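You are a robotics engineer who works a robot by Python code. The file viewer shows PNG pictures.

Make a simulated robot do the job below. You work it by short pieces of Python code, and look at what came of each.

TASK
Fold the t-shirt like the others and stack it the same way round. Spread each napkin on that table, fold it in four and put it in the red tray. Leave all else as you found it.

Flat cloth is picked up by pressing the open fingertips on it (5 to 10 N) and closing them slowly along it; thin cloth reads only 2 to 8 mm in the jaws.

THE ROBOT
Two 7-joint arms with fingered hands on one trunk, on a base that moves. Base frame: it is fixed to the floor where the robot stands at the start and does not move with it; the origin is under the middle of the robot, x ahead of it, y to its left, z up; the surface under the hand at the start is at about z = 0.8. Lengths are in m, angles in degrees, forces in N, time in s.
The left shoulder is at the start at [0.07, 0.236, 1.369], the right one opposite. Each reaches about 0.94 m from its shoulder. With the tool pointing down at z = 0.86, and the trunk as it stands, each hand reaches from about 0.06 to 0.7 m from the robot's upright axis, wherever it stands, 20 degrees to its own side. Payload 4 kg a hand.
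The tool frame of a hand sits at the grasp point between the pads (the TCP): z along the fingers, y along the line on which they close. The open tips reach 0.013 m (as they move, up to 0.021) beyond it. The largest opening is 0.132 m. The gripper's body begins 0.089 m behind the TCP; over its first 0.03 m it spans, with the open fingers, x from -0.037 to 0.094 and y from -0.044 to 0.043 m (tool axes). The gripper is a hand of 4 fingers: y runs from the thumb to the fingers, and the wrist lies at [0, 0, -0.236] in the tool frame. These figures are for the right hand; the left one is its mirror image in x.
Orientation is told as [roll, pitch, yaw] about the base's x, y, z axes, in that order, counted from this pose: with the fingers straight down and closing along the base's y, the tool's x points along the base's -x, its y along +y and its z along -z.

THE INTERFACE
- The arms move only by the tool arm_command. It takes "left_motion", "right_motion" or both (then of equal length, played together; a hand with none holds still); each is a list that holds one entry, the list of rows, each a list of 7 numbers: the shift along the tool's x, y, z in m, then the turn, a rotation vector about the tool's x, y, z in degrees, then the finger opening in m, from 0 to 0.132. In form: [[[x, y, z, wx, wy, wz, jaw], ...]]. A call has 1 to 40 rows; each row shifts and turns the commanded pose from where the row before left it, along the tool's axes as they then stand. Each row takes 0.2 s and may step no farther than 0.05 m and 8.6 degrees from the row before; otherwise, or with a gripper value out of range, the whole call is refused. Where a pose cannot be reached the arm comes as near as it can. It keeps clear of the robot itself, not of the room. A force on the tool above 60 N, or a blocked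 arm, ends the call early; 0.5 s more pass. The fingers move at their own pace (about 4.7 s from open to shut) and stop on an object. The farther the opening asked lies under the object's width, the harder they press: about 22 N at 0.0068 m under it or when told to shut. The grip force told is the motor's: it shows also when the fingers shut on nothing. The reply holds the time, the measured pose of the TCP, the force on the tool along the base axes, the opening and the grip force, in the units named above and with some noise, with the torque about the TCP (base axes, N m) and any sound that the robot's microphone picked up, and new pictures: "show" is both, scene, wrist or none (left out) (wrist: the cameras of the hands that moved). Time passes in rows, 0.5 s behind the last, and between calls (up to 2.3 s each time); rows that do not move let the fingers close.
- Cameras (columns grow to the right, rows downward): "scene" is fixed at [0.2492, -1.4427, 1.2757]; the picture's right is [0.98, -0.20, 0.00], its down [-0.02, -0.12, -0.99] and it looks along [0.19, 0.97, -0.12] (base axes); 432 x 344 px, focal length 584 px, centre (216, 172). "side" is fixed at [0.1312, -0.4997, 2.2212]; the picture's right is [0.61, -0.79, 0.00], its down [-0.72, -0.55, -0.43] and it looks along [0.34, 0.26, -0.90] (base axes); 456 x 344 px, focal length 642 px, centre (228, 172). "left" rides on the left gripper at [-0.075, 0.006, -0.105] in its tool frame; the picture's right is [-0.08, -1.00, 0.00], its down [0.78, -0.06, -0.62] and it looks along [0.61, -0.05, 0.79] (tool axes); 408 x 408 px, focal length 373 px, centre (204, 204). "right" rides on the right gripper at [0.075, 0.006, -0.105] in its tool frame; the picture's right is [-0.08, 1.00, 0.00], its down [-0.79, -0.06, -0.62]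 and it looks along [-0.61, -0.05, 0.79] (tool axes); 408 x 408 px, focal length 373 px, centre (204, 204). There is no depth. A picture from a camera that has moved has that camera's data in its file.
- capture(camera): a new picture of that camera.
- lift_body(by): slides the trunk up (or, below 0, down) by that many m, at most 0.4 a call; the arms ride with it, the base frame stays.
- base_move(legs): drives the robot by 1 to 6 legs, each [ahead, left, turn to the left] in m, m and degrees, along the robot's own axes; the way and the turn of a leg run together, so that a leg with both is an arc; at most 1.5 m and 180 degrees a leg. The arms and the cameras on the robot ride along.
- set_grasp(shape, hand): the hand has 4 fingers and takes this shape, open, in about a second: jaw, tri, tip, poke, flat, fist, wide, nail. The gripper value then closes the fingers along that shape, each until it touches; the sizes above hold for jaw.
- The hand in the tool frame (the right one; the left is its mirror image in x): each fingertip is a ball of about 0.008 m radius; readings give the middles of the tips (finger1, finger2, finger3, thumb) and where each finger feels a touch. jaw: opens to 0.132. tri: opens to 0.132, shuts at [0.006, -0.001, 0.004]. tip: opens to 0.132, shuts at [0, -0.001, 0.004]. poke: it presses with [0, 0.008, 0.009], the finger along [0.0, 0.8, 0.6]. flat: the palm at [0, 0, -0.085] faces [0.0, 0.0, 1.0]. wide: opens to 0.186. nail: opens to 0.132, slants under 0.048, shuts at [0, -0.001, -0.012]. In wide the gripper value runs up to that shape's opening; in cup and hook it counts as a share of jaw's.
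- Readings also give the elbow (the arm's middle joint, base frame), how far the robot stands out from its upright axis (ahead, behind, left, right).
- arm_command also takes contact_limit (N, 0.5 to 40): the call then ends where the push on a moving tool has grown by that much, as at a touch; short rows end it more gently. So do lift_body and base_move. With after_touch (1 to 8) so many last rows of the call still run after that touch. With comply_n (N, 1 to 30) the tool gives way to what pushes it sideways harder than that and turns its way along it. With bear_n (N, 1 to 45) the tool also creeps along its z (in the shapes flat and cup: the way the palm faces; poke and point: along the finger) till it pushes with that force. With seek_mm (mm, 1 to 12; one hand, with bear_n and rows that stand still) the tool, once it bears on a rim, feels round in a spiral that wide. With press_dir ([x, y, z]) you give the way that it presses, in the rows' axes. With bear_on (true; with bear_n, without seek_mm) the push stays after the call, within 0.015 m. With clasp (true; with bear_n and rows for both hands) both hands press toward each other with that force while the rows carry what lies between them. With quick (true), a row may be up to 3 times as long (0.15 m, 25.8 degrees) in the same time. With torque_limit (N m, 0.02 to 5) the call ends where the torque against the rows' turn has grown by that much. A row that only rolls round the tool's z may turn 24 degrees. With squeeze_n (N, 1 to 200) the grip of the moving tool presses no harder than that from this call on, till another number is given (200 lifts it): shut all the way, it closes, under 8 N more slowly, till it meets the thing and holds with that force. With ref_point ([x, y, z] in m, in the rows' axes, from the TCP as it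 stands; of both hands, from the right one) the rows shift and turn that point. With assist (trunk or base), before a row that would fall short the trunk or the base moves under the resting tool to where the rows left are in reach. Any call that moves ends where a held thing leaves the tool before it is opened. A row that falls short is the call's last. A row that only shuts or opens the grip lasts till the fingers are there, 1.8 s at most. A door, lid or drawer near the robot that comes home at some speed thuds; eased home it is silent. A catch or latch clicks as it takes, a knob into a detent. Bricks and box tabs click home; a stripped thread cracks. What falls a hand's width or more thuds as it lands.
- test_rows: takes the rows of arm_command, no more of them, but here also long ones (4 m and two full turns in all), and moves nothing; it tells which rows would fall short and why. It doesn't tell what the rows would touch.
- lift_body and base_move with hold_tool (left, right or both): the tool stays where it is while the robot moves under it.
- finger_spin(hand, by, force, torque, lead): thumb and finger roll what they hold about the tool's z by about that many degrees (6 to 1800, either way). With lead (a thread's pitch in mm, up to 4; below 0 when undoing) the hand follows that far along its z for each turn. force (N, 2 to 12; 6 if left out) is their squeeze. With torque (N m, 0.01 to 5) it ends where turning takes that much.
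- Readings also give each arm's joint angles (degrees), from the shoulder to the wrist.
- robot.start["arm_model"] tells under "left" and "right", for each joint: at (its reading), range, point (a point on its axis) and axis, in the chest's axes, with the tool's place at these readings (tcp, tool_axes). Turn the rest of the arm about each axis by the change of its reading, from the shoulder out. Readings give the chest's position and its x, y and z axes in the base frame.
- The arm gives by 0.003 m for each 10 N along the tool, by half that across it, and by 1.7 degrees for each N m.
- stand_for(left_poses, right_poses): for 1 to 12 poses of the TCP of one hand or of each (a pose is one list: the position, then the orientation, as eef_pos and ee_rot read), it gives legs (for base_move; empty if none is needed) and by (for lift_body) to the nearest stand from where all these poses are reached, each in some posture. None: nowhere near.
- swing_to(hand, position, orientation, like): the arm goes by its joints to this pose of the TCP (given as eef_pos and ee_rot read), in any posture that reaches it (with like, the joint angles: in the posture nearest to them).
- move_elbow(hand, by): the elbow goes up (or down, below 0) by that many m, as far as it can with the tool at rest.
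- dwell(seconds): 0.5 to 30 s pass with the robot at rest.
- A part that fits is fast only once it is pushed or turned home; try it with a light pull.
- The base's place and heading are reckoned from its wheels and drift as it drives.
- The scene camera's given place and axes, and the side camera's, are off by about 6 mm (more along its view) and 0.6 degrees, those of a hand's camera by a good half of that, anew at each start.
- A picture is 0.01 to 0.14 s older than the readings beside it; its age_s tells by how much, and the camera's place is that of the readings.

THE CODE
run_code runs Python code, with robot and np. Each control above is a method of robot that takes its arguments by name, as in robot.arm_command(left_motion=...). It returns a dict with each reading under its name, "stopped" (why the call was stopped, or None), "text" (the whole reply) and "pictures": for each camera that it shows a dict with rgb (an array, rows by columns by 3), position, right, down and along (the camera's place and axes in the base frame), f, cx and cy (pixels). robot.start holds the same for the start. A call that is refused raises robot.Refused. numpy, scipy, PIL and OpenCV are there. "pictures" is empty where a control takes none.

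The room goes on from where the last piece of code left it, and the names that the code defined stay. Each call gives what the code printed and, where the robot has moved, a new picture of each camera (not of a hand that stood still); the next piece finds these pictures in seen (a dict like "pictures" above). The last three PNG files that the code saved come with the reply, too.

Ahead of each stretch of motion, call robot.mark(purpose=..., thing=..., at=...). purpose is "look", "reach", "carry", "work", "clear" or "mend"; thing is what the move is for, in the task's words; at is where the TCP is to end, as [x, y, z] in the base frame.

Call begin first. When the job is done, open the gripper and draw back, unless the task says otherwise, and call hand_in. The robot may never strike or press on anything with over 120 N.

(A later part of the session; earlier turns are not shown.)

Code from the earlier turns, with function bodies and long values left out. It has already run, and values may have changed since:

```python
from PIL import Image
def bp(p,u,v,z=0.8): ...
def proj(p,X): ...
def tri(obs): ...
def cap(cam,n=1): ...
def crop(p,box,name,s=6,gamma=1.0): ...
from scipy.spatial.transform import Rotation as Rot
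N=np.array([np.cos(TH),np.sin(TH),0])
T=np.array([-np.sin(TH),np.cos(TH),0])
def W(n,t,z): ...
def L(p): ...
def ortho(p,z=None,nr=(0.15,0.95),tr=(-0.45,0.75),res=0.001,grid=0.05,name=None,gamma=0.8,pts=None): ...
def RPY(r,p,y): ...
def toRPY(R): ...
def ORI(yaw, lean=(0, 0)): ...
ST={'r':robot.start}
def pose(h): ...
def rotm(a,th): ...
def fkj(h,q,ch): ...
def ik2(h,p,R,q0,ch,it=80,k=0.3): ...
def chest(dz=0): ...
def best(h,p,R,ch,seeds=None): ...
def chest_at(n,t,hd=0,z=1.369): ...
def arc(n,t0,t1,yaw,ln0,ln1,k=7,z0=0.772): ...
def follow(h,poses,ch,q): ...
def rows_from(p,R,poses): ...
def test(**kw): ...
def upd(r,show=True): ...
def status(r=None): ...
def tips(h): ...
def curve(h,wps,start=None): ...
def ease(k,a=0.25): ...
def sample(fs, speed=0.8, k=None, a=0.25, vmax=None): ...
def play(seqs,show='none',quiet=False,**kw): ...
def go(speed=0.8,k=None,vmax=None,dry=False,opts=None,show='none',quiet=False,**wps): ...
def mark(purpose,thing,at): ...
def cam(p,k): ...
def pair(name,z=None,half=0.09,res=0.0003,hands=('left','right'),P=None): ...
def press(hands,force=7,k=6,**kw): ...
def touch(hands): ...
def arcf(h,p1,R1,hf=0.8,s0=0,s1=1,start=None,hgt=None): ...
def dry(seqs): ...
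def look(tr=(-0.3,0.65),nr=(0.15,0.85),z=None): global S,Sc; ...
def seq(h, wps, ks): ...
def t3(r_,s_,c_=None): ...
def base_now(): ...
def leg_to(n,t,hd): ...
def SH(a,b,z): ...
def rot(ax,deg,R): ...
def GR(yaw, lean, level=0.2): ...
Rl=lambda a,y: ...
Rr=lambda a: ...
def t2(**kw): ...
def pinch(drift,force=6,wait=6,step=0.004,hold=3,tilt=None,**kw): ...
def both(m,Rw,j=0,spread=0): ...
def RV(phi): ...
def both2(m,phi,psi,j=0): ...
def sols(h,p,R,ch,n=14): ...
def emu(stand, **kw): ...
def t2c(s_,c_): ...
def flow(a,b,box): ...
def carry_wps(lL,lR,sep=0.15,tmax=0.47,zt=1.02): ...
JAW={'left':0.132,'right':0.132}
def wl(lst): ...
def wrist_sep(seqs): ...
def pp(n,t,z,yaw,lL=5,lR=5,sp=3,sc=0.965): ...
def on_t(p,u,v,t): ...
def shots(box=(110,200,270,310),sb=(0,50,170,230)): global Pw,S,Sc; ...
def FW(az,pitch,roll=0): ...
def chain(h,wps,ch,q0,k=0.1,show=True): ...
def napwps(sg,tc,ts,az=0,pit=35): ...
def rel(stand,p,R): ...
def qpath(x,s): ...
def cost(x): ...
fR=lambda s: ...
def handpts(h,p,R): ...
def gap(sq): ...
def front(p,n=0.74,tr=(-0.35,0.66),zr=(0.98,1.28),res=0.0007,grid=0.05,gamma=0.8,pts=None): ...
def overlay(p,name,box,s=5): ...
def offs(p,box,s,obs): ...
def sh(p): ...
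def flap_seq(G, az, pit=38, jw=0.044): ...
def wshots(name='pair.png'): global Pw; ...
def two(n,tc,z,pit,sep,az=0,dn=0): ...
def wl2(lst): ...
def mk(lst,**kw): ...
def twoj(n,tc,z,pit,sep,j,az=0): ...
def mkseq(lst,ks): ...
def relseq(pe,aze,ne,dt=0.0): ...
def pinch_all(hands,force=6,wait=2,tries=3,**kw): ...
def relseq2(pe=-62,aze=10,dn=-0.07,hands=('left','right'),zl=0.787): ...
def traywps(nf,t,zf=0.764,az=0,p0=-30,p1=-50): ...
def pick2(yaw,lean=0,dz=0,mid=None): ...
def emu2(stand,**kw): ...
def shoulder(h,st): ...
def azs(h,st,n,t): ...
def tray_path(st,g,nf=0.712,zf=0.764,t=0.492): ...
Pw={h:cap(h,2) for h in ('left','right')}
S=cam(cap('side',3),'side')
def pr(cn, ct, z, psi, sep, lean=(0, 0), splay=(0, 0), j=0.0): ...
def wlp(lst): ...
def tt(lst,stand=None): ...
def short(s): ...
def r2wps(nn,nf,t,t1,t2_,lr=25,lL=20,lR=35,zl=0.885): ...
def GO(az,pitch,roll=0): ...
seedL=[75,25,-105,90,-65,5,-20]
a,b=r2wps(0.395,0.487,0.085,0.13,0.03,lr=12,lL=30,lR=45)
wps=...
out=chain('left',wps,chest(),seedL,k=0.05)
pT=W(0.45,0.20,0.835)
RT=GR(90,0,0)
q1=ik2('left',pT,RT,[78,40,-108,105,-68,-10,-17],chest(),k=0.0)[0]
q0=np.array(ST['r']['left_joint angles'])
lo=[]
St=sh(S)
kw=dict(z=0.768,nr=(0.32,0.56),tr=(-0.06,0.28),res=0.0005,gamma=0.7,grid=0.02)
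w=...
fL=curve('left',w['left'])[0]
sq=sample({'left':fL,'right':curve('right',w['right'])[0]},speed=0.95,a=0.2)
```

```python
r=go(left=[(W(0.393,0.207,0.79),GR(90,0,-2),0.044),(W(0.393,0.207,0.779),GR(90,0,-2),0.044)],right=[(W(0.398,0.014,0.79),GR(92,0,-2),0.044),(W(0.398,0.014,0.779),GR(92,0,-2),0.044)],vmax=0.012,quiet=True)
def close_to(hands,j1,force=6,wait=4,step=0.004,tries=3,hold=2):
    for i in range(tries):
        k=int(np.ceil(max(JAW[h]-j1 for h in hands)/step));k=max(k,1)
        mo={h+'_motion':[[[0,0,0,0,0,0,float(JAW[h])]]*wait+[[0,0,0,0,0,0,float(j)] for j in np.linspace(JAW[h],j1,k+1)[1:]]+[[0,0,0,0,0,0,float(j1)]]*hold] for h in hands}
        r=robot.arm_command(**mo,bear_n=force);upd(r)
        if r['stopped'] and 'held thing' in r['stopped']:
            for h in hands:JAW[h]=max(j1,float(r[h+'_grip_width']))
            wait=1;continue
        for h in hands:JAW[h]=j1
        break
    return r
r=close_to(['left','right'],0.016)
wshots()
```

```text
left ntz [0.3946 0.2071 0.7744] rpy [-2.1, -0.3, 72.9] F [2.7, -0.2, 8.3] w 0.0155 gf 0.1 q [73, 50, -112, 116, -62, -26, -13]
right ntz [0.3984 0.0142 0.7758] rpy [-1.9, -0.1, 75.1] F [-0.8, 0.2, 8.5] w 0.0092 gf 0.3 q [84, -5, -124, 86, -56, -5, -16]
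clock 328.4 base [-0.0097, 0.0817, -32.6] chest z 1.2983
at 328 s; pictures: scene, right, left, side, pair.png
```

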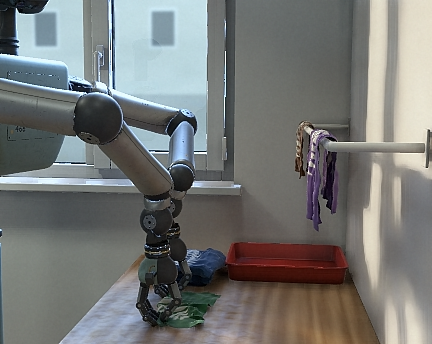

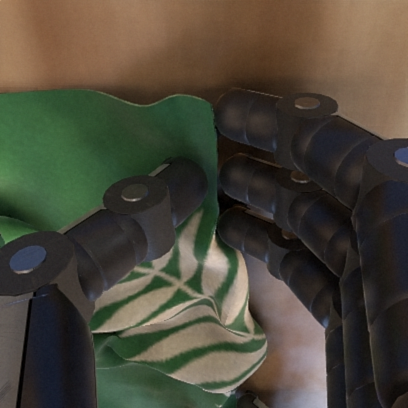

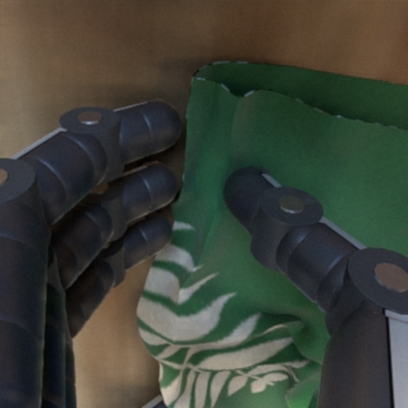

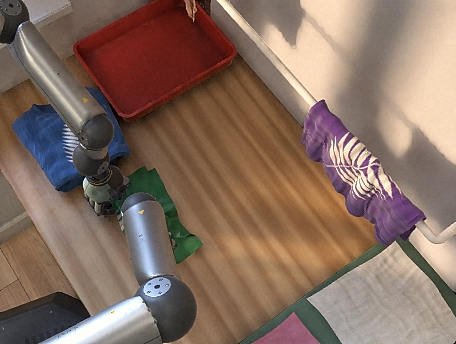

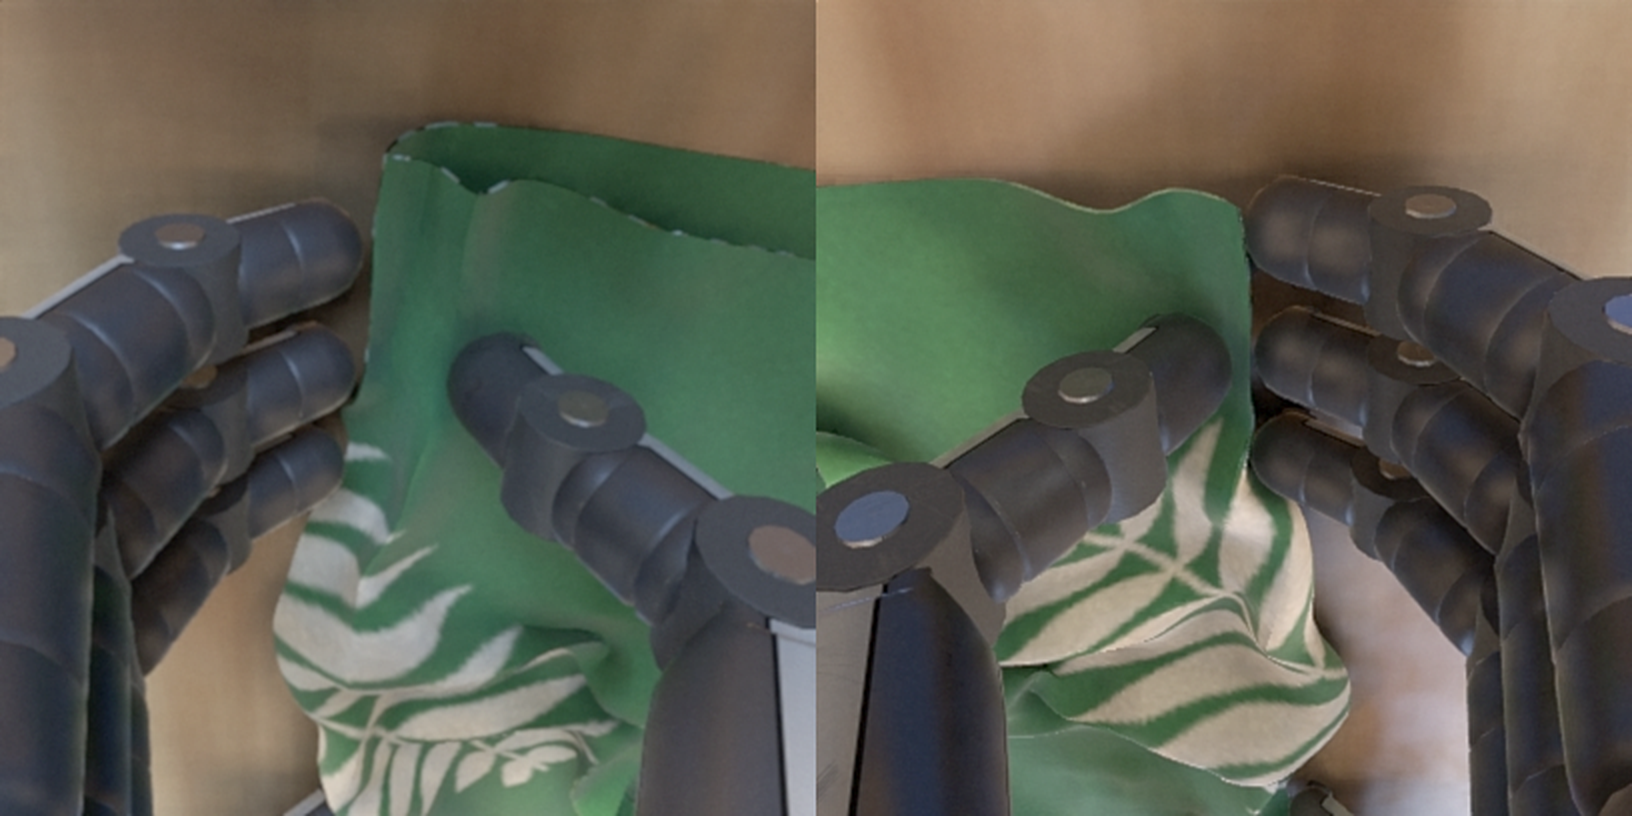

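```python
touch(['left','right'])
def close_tilt(hands,j1,dlev,force=7,wait=4,step=0.004,tries=3,hold=2):
    # closes to j1 while lowering the thumb side by dlev degrees in all
    left=dlev
    for i in range(tries):
        k=max(1,int(np.ceil(max(JAW[h]-j1 for h in hands)/step)));j00=max(JAW[h] for h in hands)
        mo={h+'_motion':[[[0,0,0,0,0,0,float(JAW[h])]]*wait+[[0,0,0,float(-left/k),0,0,float(j)] for j in np.linspace(JAW[h],j1,k+1)[1:]]+[[0,0,0,0,0,0,float(j1)]]*hold] for h in hands}
        R0=pose(hands[0])[1]
        r=robot.arm_command(**mo,bear_n=force);upd(r,False)
        if r['stopped'] and 'held thing' in r['stopped']:
            print('early stop',r['stopped'][:40])
            for h in hands:JAW[h]=max(j1,float(r[h+'_grip_width']))
            left=max(0,left+np.degrees(Rot.from_matrix(R0.T@pose(hands[0])[1]).as_rotvec())[0]);wait=1;continue
        for h in hands:JAW[h]=j1
        break
    status(r);touch(hands);return r
JAW['left']=0.0155;JAW['right']=0.010
sq={'left':seq('left',[(W(0.395,0.207,0.792),GR(90,0,0),0.018),(W(0.409,0.207,0.794),GR(90,0,2),0.046),(W(0.409,0.207,0.781),GR(90,0,2),0.046)],[2,6,3]),
    'right':seq('right',[(W(0.399,0.014,0.793),GR(92,0,0),0.014),(W(0.414,0.014,0.795),GR(92,0,2),0.046),(W(0.414,0.014,0.782),GR(92,0,2),0.046)],[2,6,3])}
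r=play(sq,quiet=True)
r=close_tilt(['left','right'],0.02,2.0)
wshots()
```

```text
left ['left_touch: [[-0.0244, 0.0144, 0.0136], [-0.0018, 0.0154, 0.0136], [0.0212, 0.0164, 0.0156], -]'] M tool [-0.138 -0.039  0.052] F tool [-0.6 -2.9 -8.2]
[[0.3788 0.2064 0.7693]
 [0.4113 0.2075 0.7707]] [[0.0007, 0.016, 0.0045], [-0.0004, -0.0165, 0.0043]]
right ['right_touch: [[0.0195, 0.009, 0.0126], [-0.0036, 0.01, 0.0128], [-0.027, 0.0084, 0.0129], -]'] M tool [0.023 0.087 0.007] F tool [-0.   0.5 -8.5]
[[0.3877 0.0134 0.7715]
 [0.4082 0.0147 0.7741]] [[0.0004, 0.0109, 0.0039], [-0.0001, -0.0097, 0.002]]
left ntz [0.4058 0.2061 0.7753] rpy [3.8, 0.2, 73.0] F [-2.6, 2.1, 15.4] w 0.0182 gf 0.1 q [74, 49, -110, 109, -63, -17, -18]
right ntz [0.4126 0.0144 0.778 ] rpy [3.8, 0.1, 74.5] F [-3.7, 1.7, 13.3] w 0.0178 gf 0.2 q [84, -8, -123, 76, -59, 5, -22]
clock 334.1 base [-0.0098, 0.0817, -32.6] chest z 1.2984
left [] M tool [0.134 0.095 0.007] F tool [ -1.2   4.1 -15.2]
[[0.3869 0.2068 0.7704]
 [0.4238 0.2062 0.7707]] [[-0.0008, 0.0185, 0.0061], [0.0, -0.0183, 0.0034]]
right [] M tool [0.322 0.149 0.01 ] F tool [ -0.6   4.9 -13. ]
[[0.394  0.0143 0.7732]
 [0.4306 0.015  0.7742]] [[-0.0005, 0.0182, 0.006], [-0.0001, -0.0182, 0.0026]]
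at 334 s; pictures: scene, right, left, side, pair.png
```

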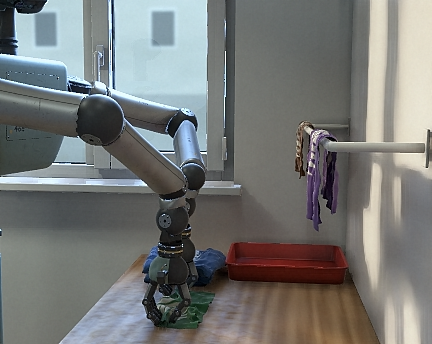

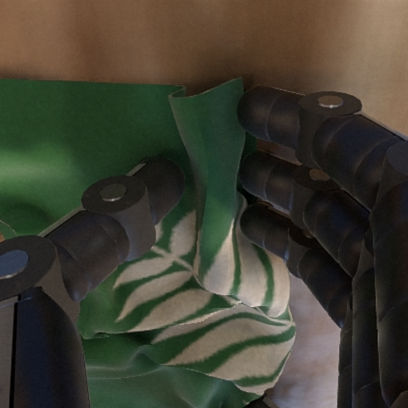

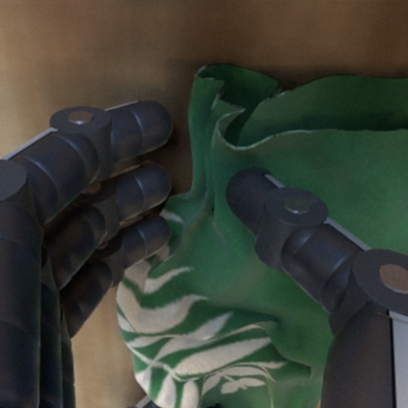

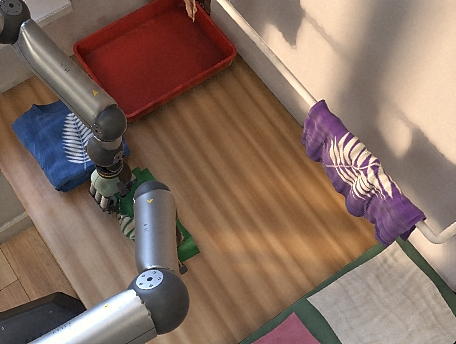

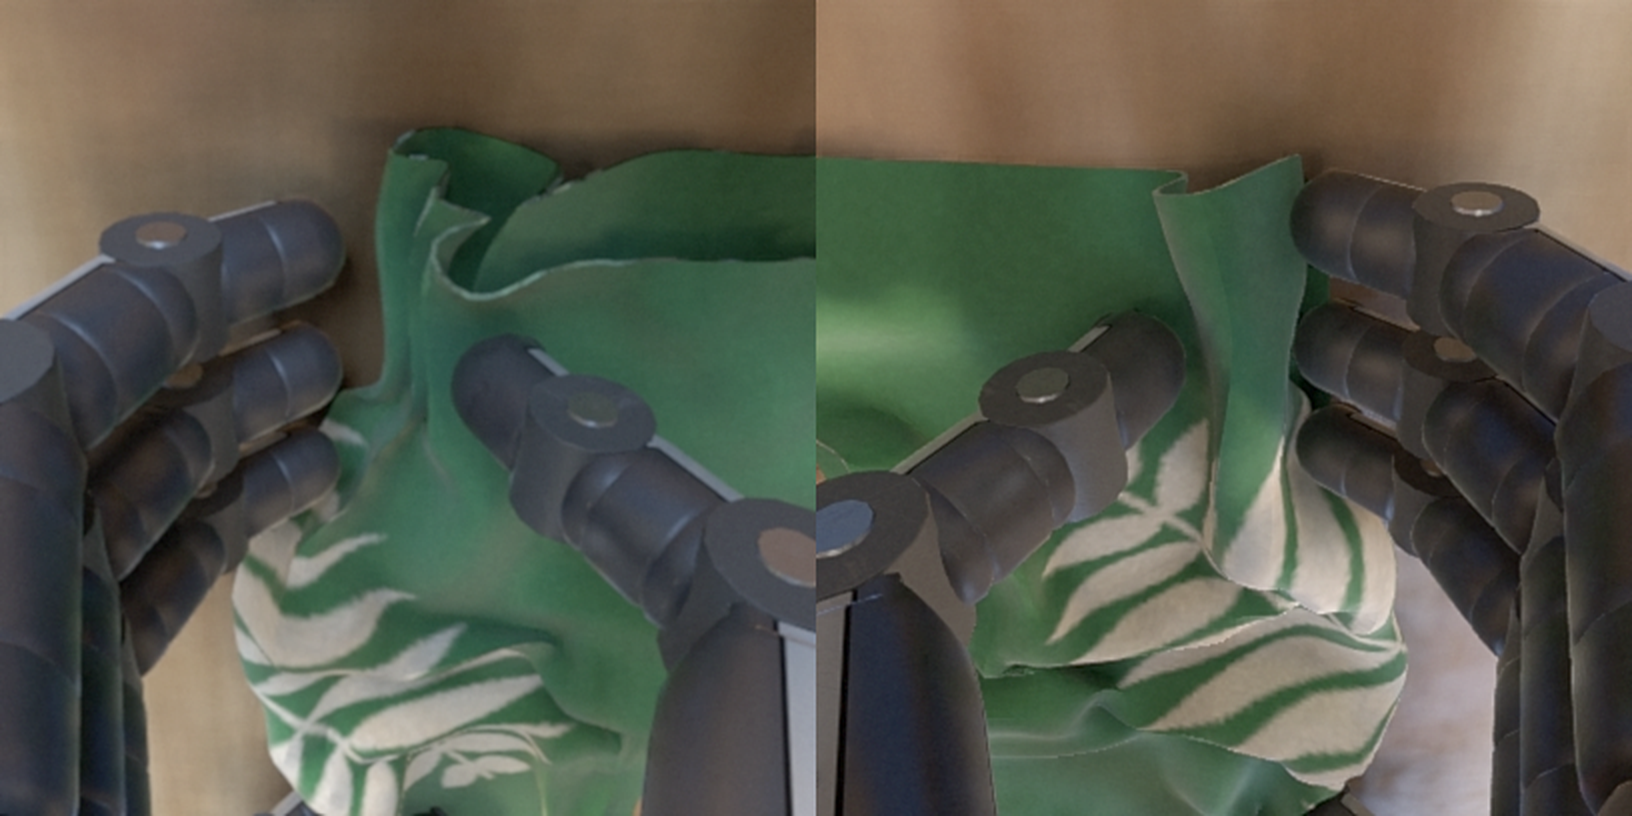

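```python
r=close_tilt(['left','right'],0.0,0.0,force=6,wait=1,hold=3)
def two90(cn,ct,z,yaw,sep,lean=(0,0),splay=(0,0),j=0.0):
    # elbow-out pair, cameras outward; lean>0 toward the thumbs
    d=np.cos(np.radians(yaw))*N+np.sin(np.radians(yaw))*T
    return {h:(W(cn,ct,z)+sg*sep/2*d,GR(yaw,sg*splay[i],lean[i]),j) for i,(h,sg) in enumerate((('left',1),('right',-1)))}
def wl9(lst):
    ps=[two90(*a) for a in lst];return {h:[p[h] for p in ps] for h in('left','right')}
def mk9(lst,**kw):
    w=wl9(lst);return sample({h:curve(h,w[h])[0] for h in w},**kw)
sq=mk9([(0.412,0.11,0.80,92,0.196,(4,4)),(0.435,0.10,0.86,92,0.212,(2,2)),(0.45,0.09,0.905,92,0.22,(0,0))],vmax=0.016)
if dry(sq):
    r=play(sq);wshots()
    Sc=cam(cap('scene',4),'scene');crop(Sc,(120,220,260,344),'scene_c.png',8,0.7)
```

```text
left ntz [0.4077 0.2068 0.7729] rpy [4.2, 0.2, 73.1] F [1.3, 0.1, 6.2] w 0.004 gf 21.5 q [73, 49, -110, 109, -63, -16, -18]
right ntz [0.4143 0.0137 0.776 ] rpy [4.2, 0.0, 74.6] F [1.1, 0.8, 5.8] w 0.0036 gf 22.5 q [84, -8, -123, 76, -59, 5, -22]
clock 338.3 base [-0.0097, 0.0817, -32.6] chest z 1.2984
left ['left_touch: [-, [-0.0047, 0.0109, 0.0138], -, -]'] M tool [-0.1    0.081  0.026] F tool [-0.5 -0.8 -6.3]
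[[0.3944 0.2068 0.7693]
 [0.4118 0.2064 0.7725]] [[-0.0001, 0.013, 0.0046], [0.0004, -0.0041, 0.0001]]
right [] M tool [ 0.039  0.104 -0.002] F tool [-1.1 -0.4 -5.8]
[[0.402  0.0133 0.7713]
 [0.4189 0.0147 0.7756]] [[0.0, 0.0119, 0.0056], [-0.0008, -0.0047, 0.0001]]
12 every row is in reach
left 
left ntz [0.4457 0.1979 0.9037] rpy [0.1, -0.2, 74.4] F [-0.7, -4.7, -0.7] w 0.0003 gf 22.0 q [93, 51, -111, 119, -73, -7, -6]
right ntz [ 0.4527 -0.0178  0.9035] rpy [-0.1, -0.1, 74.9] F [0.9, 5.7, 0.0] w 0.0 gf 22.1 q [97, 1, -115, 87, -65, 8, -20]
clock 341.3 base [-0.0097, 0.0817, -32.6] chest z 1.3026
at 342 s; pictures: scene, right, left, side, pair.png, scene_c.png
```

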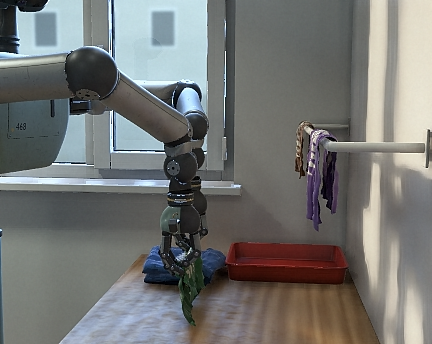

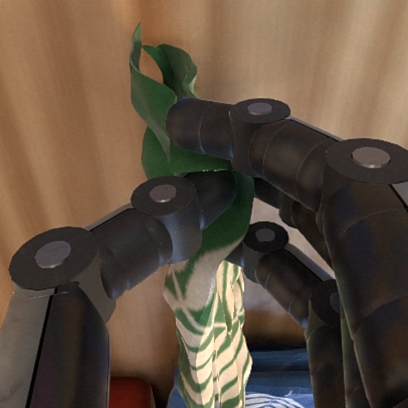

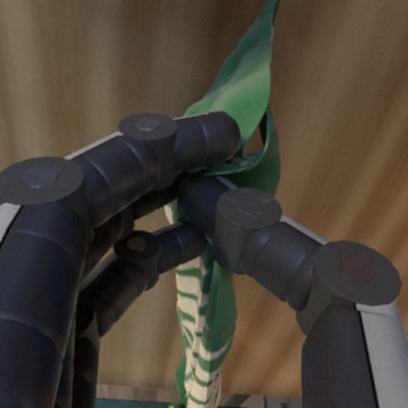

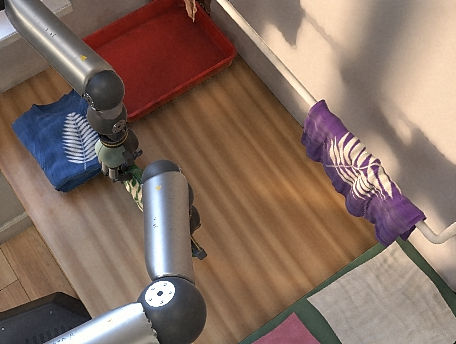

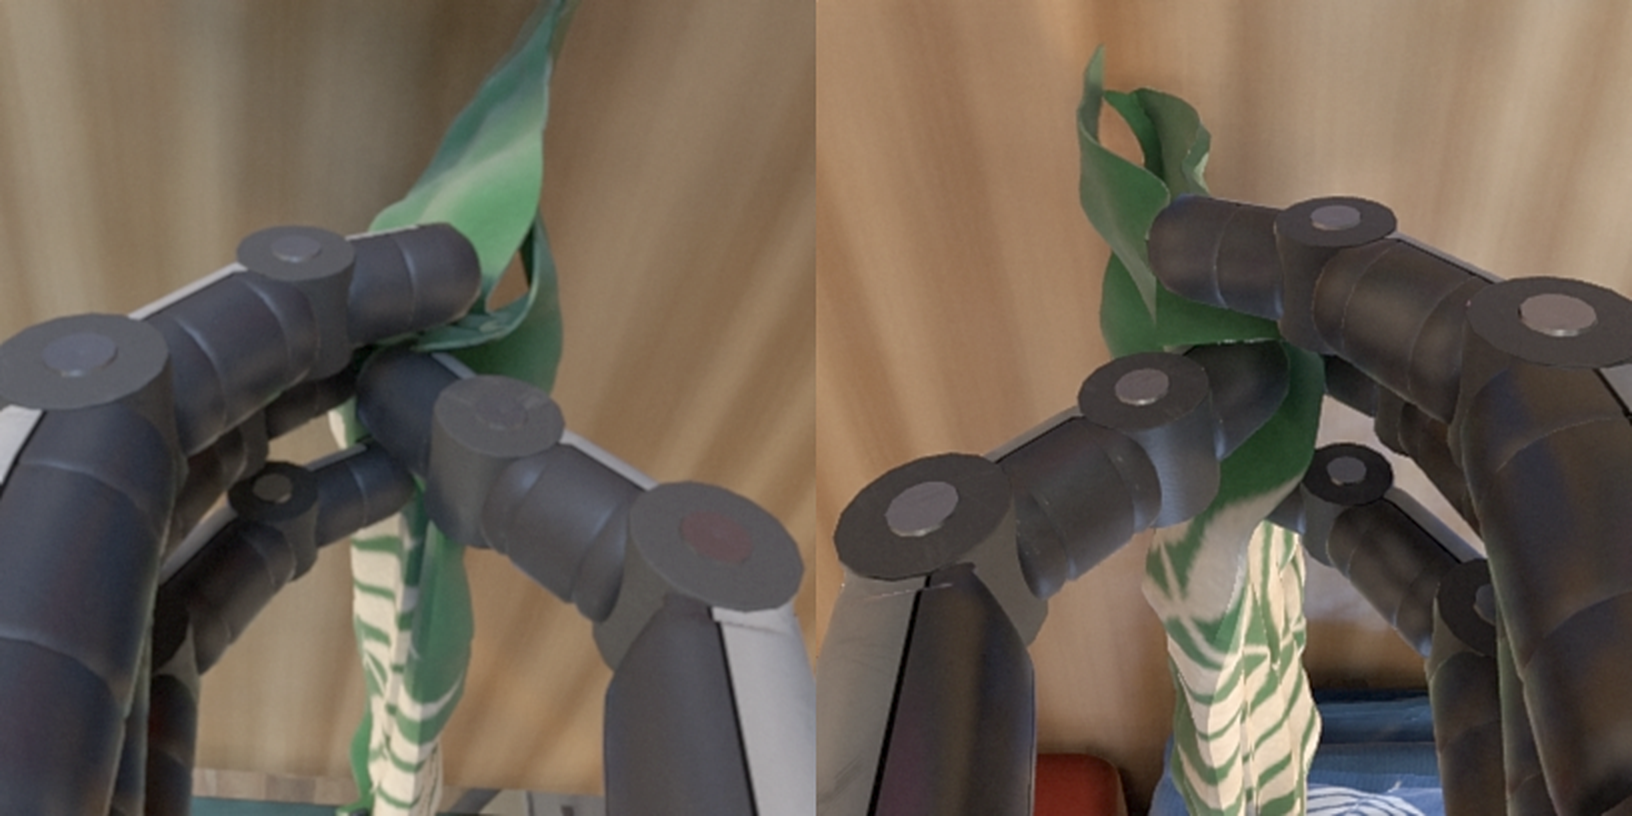

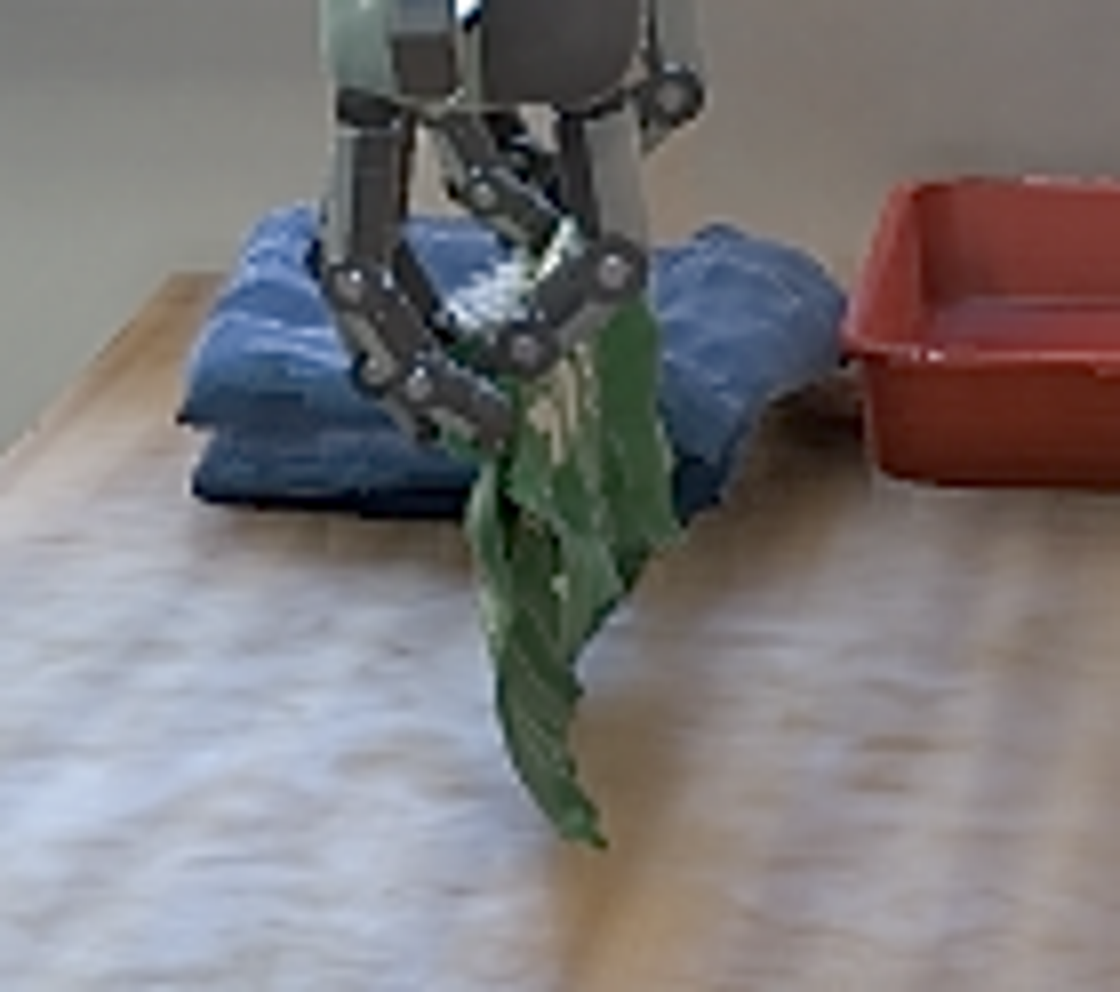

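```python
def e9(st,lst,extra=None):
    w=wl9(lst)
    if extra:
        for h in extra:w[h]=w[h]+extra[h]
    return short(emu2(st,**w))
for st in[(-0.21,0.03,0),(-0.20,0.0,8),(-0.17,0.03,0),(-0.21,0.06,0)]:
    lst=[(0.33,0.10,0.91,135,0.208),(0.315,0.15,0.905,180,0.208),(0.315,0.12,0.87,180,0.208,(-8,-15)),(0.315,0.035,0.79,180,0.208,(-25,-45)),(0.315,-0.035,0.79,180,0.208,(-15,-35)),(0.315,-0.035,0.84,180,0.208,(-10,-30))]
    ex={'left':[(W(0.17,0.04,0.86),GR(215,0,25),0.04),(W(0.15,0.07,0.79),FW(0,-28),0.04),(W(0.195,0.07,0.762),FW(0,-20),0.04),(W(0.3,0.07,1.0),FW(0,-20),0.0)],
        'right':[(W(0.40,-0.12,0.88),GR(150,0,0),0.04)]*4}
    print(st,e9(st,lst,ex))
```

```text
(-0.21, 0.03, 0) right : row 2 (row 2: joint 2, 3 at its end ; short by 0.031 m and 11.0 degrees 
(-0.2, 0.0, 8) every row is in reach
(-0.17, 0.03, 0) every row is in reach
(-0.21, 0.06, 0) every row is in reach
at 343 s; pictures: scene, side
```

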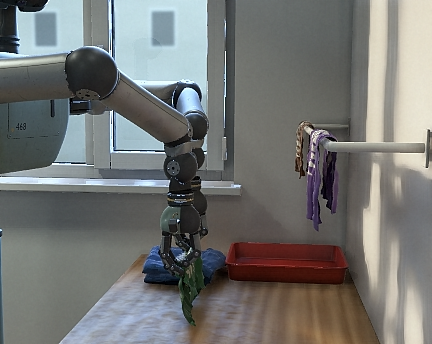

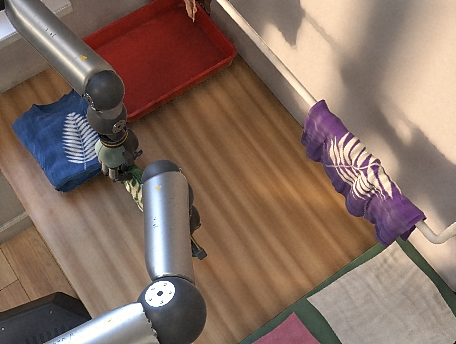

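```python
stC=(-0.19,0.06,2)
mark('mend','napkin',W(0.315,0.035,0.79))
sq=mk9([(0.46,0.04,0.91,100,0.208),(0.465,-0.02,0.915,112,0.208)],vmax=0.025)
if dry(sq):
    r=play(sq,quiet=True)
    r=robot.base_move(legs=[leg_to(*stC)]);upd(r);print(base_now())
    sq=mk9([(0.305,0.125,0.915,155,0.208),(0.315,0.145,0.91,180,0.208)],vmax=0.025)
    print(gap(sq))
    if dry(sq):
        r=play(sq)
    Sc=cam(cap('scene',4),'scene');crop(Sc,(60,200,220,344),'scene_c.png',8,0.7);wshots()
```

```text
7 every row is in reach
left 
left ntz [0.2428 0.2047 0.9147] rpy [0.0, 0.0, 112.9] F [1.1, -0.6, -0.2] w 0.0 gf 22.0 q [98, 30, -112, 115, -70, -2, 31]
right ntz [0.3779 0.0419 0.9146] rpy [-0.2, 0.1, 112.8] F [-0.7, 1.6, 0.0] w 0.0 gf 22.1 q [102, 8, -123, 81, -60, 16, -53]
clock 346.8 base [-0.1685, 0.114, -14.2] chest z 1.2969
(np.float64(-0.19467512172263624), np.float64(0.05907492684952531), np.float64(3.0))
0.085
9 every row is in reach
left 
left ntz [0.212  0.1452 0.9105] rpy [0.1, 0.2, 162.8] F [2.6, -0.1, -0.3] w 0.0 gf 22.5 q [95, 21, -110, 117, -72, -4, 91]
right ntz [0.4194 0.146  0.91  ] rpy [0.0, 0.0, 162.9] F [-2.2, 1.2, -0.1] w 0.0 gf 22.3 q [96, -14, -126, 48, -64, 28, -110]
clock 349.1 base [-0.1684, 0.1139, -14.2] chest z 1.2968
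at 350 s; pictures: scene, right, left, side, scene_c.png, pair.png
```

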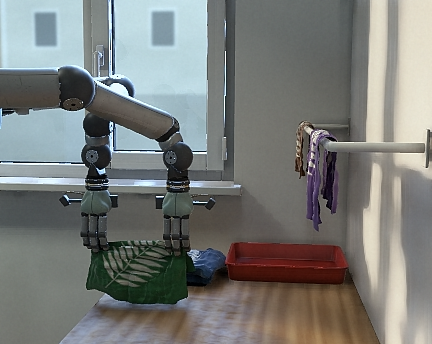

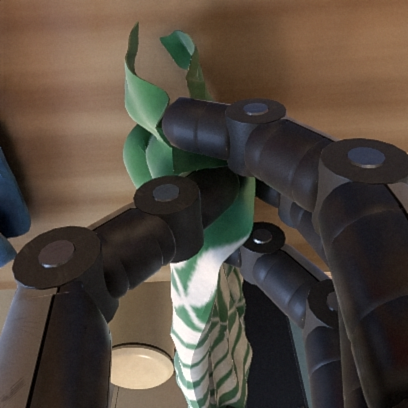

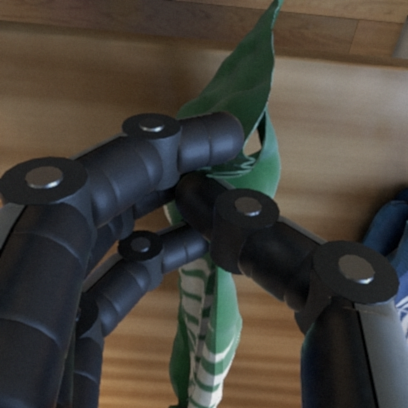

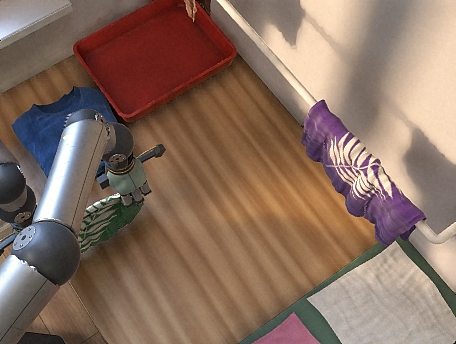

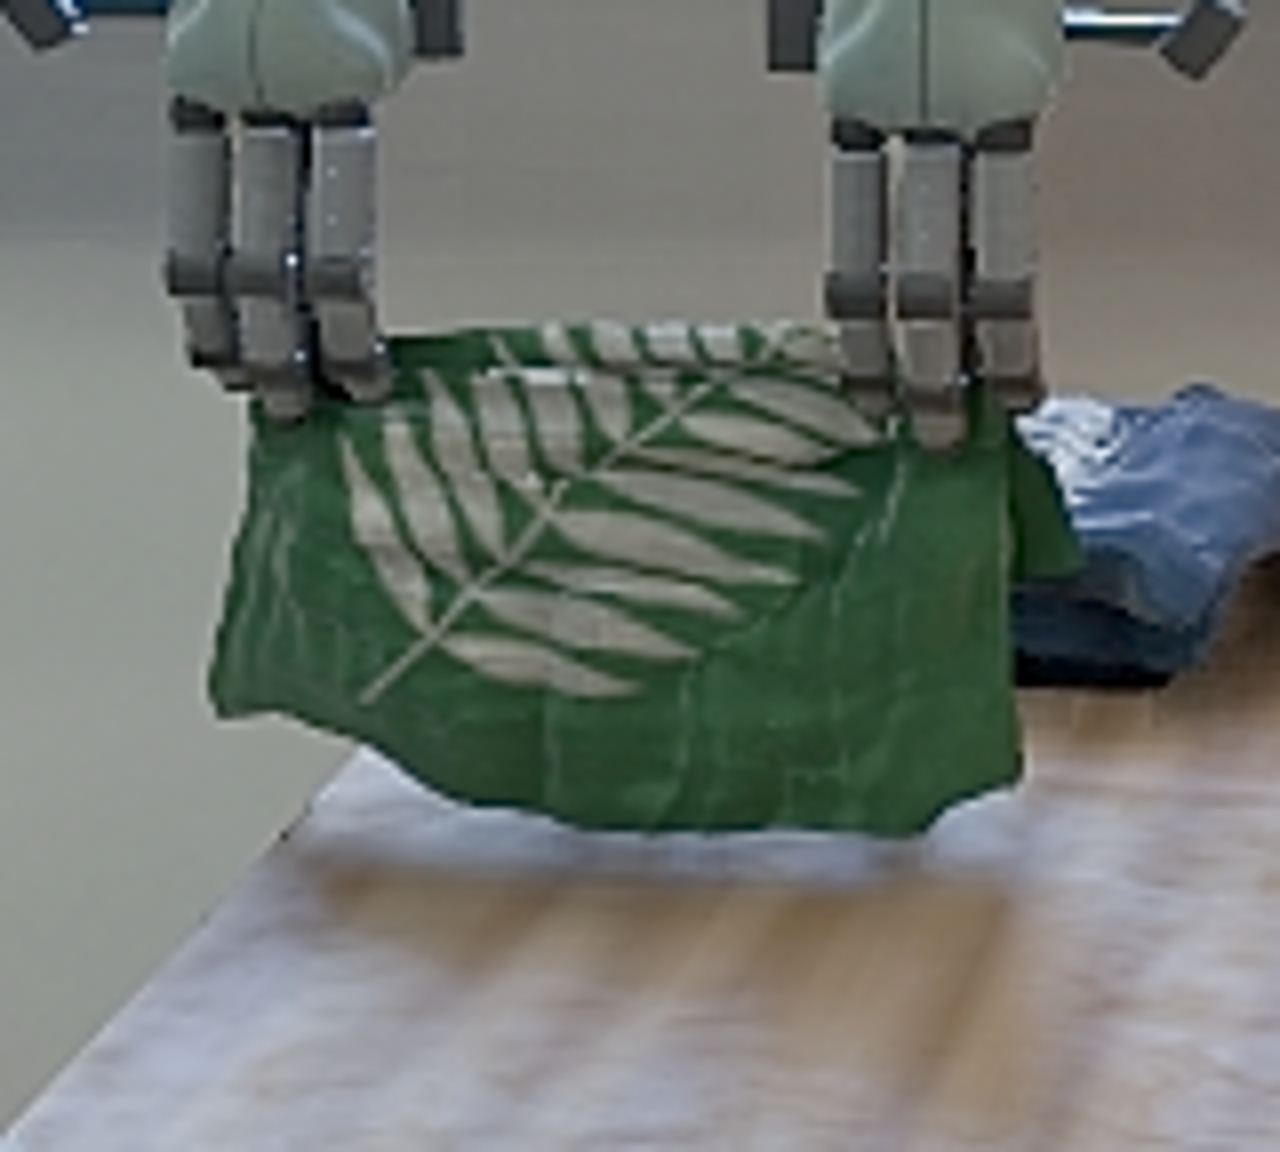

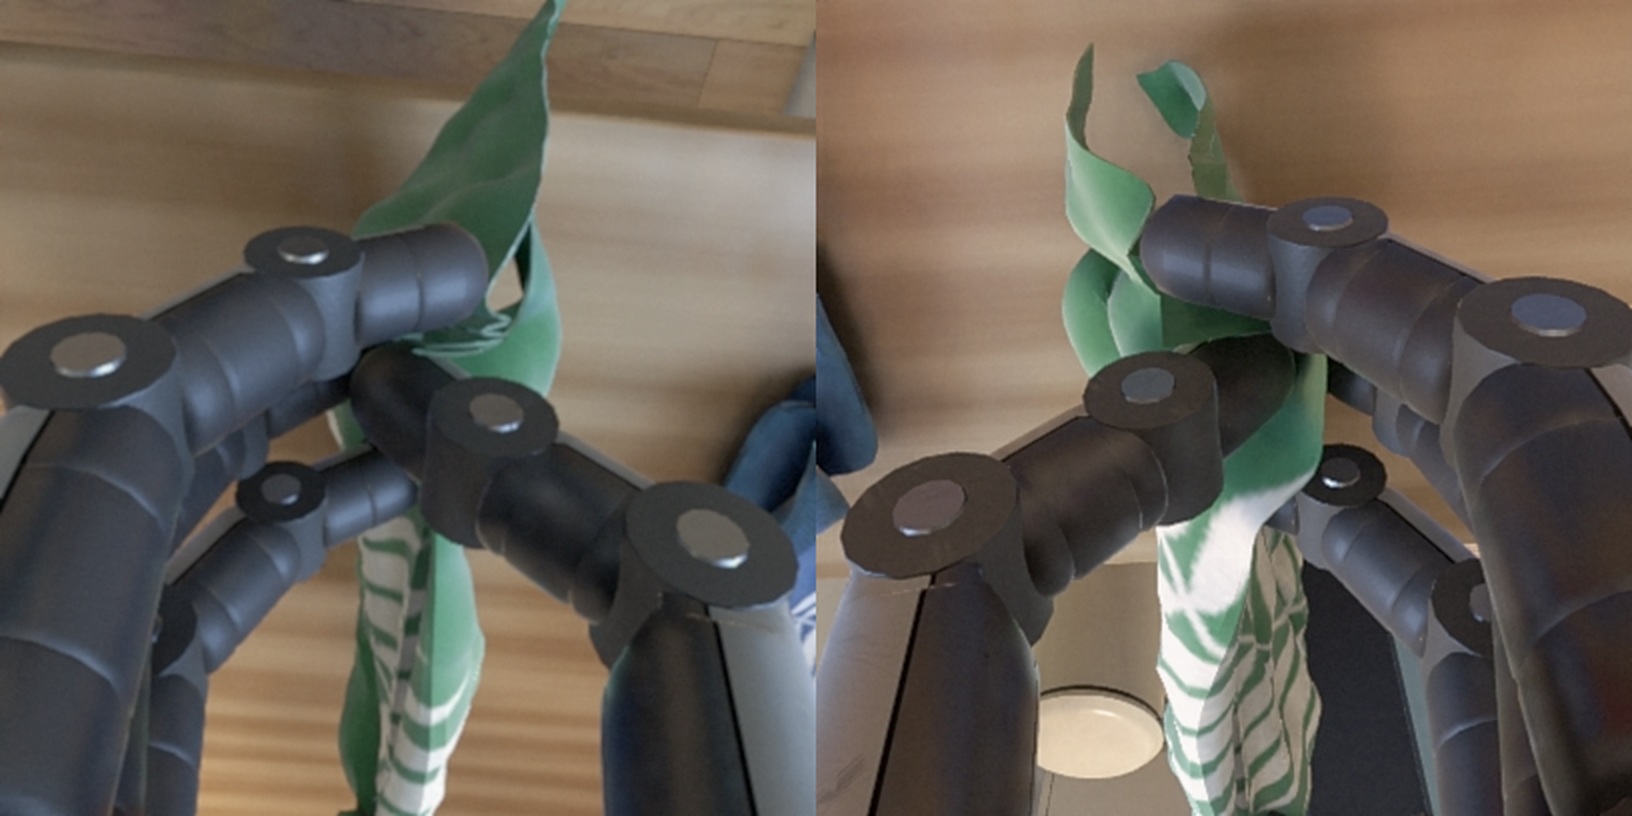

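```python
import time, inspect
status()
```

```text
left ntz [0.212  0.1452 0.9105] rpy [0.1, 0.2, 162.8] F [2.6, -0.1, -0.3] w 0.0 gf 22.5 q [95, 21, -110, 117, -72, -4, 91]
right ntz [0.4194 0.146  0.91  ] rpy [0.0, 0.0, 162.9] F [-2.2, 1.2, -0.1] w 0.0 gf 22.3 q [96, -14, -126, 48, -64, 28, -110]
clock 349.1 base [-0.1684, 0.1139, -14.2] chest z 1.2968
at 350 s; pictures: none, as the robot has not moved
```

```python
shots(box=(100,190,300,330),sb=(0,30,220,260))
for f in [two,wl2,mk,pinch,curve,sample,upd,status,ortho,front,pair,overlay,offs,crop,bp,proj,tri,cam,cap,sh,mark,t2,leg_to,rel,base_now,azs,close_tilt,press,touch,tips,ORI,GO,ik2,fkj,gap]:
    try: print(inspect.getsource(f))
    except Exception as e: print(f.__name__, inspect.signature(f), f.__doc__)
```

```text
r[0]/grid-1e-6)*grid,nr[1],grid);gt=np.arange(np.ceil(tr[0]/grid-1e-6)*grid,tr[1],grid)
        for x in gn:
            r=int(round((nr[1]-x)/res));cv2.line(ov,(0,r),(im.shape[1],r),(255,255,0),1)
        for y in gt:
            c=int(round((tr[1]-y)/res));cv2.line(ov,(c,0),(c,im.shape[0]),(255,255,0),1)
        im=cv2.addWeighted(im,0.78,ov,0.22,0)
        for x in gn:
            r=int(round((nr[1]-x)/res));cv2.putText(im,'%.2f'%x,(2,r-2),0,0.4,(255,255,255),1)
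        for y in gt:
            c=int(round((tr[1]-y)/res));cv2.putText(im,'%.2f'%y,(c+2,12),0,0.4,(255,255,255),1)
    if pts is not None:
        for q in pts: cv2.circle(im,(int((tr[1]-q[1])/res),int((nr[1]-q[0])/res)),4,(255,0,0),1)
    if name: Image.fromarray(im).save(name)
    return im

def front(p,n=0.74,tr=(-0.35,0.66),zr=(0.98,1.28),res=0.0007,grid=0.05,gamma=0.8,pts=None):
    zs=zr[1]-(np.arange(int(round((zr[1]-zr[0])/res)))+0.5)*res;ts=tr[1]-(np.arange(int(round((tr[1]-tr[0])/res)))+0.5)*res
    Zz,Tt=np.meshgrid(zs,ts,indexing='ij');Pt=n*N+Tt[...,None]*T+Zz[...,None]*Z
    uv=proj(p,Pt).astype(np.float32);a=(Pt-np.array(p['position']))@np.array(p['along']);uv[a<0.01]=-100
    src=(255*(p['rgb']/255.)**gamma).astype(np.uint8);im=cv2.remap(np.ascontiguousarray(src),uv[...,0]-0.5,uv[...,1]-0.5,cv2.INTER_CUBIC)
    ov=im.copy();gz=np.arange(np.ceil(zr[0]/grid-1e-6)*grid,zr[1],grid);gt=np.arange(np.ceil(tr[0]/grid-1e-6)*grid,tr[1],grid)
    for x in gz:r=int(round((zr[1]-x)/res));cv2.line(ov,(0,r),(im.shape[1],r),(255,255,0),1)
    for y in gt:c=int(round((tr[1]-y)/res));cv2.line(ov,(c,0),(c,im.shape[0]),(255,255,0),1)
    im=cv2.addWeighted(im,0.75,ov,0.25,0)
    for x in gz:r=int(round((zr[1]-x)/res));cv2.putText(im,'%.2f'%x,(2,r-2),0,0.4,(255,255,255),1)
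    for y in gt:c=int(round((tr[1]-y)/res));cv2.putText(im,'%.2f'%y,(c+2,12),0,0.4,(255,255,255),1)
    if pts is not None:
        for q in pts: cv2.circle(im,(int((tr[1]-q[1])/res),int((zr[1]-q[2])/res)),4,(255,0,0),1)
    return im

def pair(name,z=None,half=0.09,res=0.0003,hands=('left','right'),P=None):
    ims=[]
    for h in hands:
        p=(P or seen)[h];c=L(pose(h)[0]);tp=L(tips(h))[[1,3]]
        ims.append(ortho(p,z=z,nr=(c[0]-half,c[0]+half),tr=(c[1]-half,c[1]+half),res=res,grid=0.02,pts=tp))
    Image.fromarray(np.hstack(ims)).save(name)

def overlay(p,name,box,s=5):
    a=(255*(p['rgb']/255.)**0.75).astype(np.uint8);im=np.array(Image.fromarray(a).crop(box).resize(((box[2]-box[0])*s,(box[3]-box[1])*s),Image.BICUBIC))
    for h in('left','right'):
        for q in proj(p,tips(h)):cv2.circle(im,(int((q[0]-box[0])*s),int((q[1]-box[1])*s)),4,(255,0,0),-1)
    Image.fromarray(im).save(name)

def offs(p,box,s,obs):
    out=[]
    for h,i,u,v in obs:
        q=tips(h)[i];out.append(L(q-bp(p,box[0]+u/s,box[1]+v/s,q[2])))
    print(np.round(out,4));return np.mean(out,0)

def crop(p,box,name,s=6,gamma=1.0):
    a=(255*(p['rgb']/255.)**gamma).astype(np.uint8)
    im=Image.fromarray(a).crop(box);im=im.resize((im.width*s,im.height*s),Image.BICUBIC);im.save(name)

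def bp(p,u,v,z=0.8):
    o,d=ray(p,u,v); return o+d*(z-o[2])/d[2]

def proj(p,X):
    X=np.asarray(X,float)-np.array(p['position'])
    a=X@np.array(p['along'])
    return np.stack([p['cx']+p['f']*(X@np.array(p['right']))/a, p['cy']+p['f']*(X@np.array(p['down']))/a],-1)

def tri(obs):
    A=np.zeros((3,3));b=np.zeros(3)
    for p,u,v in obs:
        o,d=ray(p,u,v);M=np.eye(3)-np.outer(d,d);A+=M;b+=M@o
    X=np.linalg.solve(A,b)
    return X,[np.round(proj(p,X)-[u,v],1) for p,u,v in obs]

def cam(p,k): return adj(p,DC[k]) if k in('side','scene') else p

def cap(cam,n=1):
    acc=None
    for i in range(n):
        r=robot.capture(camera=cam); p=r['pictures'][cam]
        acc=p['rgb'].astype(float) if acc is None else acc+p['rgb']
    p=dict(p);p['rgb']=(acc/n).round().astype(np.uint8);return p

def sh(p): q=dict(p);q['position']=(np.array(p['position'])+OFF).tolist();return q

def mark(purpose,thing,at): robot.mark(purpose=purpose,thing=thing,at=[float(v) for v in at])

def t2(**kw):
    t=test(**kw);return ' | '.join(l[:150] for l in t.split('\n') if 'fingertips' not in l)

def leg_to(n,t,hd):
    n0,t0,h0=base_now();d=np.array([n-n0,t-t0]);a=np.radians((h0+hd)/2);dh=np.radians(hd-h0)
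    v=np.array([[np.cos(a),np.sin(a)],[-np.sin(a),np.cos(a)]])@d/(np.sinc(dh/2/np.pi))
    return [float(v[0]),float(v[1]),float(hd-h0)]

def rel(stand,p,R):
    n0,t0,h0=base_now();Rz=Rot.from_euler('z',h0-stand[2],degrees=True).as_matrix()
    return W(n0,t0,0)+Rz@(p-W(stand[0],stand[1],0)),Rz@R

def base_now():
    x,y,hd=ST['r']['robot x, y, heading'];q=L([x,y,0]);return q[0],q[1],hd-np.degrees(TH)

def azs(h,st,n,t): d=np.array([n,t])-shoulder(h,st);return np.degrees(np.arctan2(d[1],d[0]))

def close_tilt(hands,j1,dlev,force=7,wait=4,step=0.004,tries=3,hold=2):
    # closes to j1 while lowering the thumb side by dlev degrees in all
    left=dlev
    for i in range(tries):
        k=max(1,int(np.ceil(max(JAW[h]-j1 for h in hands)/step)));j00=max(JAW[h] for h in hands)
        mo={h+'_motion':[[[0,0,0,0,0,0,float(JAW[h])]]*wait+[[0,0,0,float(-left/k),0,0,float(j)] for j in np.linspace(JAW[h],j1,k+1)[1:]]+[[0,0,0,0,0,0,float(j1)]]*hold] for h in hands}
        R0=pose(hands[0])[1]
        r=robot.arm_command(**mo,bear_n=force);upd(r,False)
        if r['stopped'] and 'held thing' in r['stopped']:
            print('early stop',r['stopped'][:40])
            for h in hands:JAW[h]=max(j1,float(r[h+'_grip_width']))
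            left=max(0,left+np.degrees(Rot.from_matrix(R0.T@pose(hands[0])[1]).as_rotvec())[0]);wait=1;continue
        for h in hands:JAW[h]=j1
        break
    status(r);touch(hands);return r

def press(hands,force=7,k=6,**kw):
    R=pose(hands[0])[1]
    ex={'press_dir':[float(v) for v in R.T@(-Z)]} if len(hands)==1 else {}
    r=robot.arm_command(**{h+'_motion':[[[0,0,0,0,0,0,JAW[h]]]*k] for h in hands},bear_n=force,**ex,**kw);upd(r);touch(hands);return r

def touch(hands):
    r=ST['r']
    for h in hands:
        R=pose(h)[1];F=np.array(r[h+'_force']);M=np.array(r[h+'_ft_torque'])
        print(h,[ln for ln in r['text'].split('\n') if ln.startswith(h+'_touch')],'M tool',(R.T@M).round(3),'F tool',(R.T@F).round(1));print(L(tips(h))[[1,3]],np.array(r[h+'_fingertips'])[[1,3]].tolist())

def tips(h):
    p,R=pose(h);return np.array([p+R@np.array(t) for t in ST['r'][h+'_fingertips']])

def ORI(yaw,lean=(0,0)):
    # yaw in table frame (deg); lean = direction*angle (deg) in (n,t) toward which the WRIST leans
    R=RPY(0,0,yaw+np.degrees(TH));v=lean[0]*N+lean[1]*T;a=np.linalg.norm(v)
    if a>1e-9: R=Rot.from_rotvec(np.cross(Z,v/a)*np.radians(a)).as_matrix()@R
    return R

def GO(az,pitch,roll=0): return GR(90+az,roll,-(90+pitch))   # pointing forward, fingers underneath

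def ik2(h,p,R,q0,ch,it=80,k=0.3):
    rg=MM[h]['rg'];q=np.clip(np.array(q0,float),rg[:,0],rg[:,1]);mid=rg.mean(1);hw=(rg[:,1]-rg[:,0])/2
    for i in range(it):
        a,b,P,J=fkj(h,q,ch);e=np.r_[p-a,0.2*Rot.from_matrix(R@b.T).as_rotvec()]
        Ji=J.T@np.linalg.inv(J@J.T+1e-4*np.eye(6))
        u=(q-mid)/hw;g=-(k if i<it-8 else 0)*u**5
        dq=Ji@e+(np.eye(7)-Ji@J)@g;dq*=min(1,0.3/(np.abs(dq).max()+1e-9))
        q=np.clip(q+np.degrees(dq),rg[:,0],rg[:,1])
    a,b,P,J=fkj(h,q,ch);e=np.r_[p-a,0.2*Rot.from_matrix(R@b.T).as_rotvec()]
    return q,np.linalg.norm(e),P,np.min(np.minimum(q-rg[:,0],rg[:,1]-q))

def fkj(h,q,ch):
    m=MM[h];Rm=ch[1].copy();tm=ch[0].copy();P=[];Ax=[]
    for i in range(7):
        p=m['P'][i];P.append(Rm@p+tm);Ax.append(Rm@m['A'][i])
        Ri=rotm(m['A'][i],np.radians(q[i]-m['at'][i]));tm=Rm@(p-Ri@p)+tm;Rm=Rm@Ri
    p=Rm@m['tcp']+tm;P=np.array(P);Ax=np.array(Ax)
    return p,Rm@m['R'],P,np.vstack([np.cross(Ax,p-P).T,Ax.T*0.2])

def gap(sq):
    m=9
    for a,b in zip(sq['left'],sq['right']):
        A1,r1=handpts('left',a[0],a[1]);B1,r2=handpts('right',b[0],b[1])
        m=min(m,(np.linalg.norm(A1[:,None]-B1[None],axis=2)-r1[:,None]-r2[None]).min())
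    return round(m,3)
at 354 s; pictures: scene_c.png, side.png, pair.png
```

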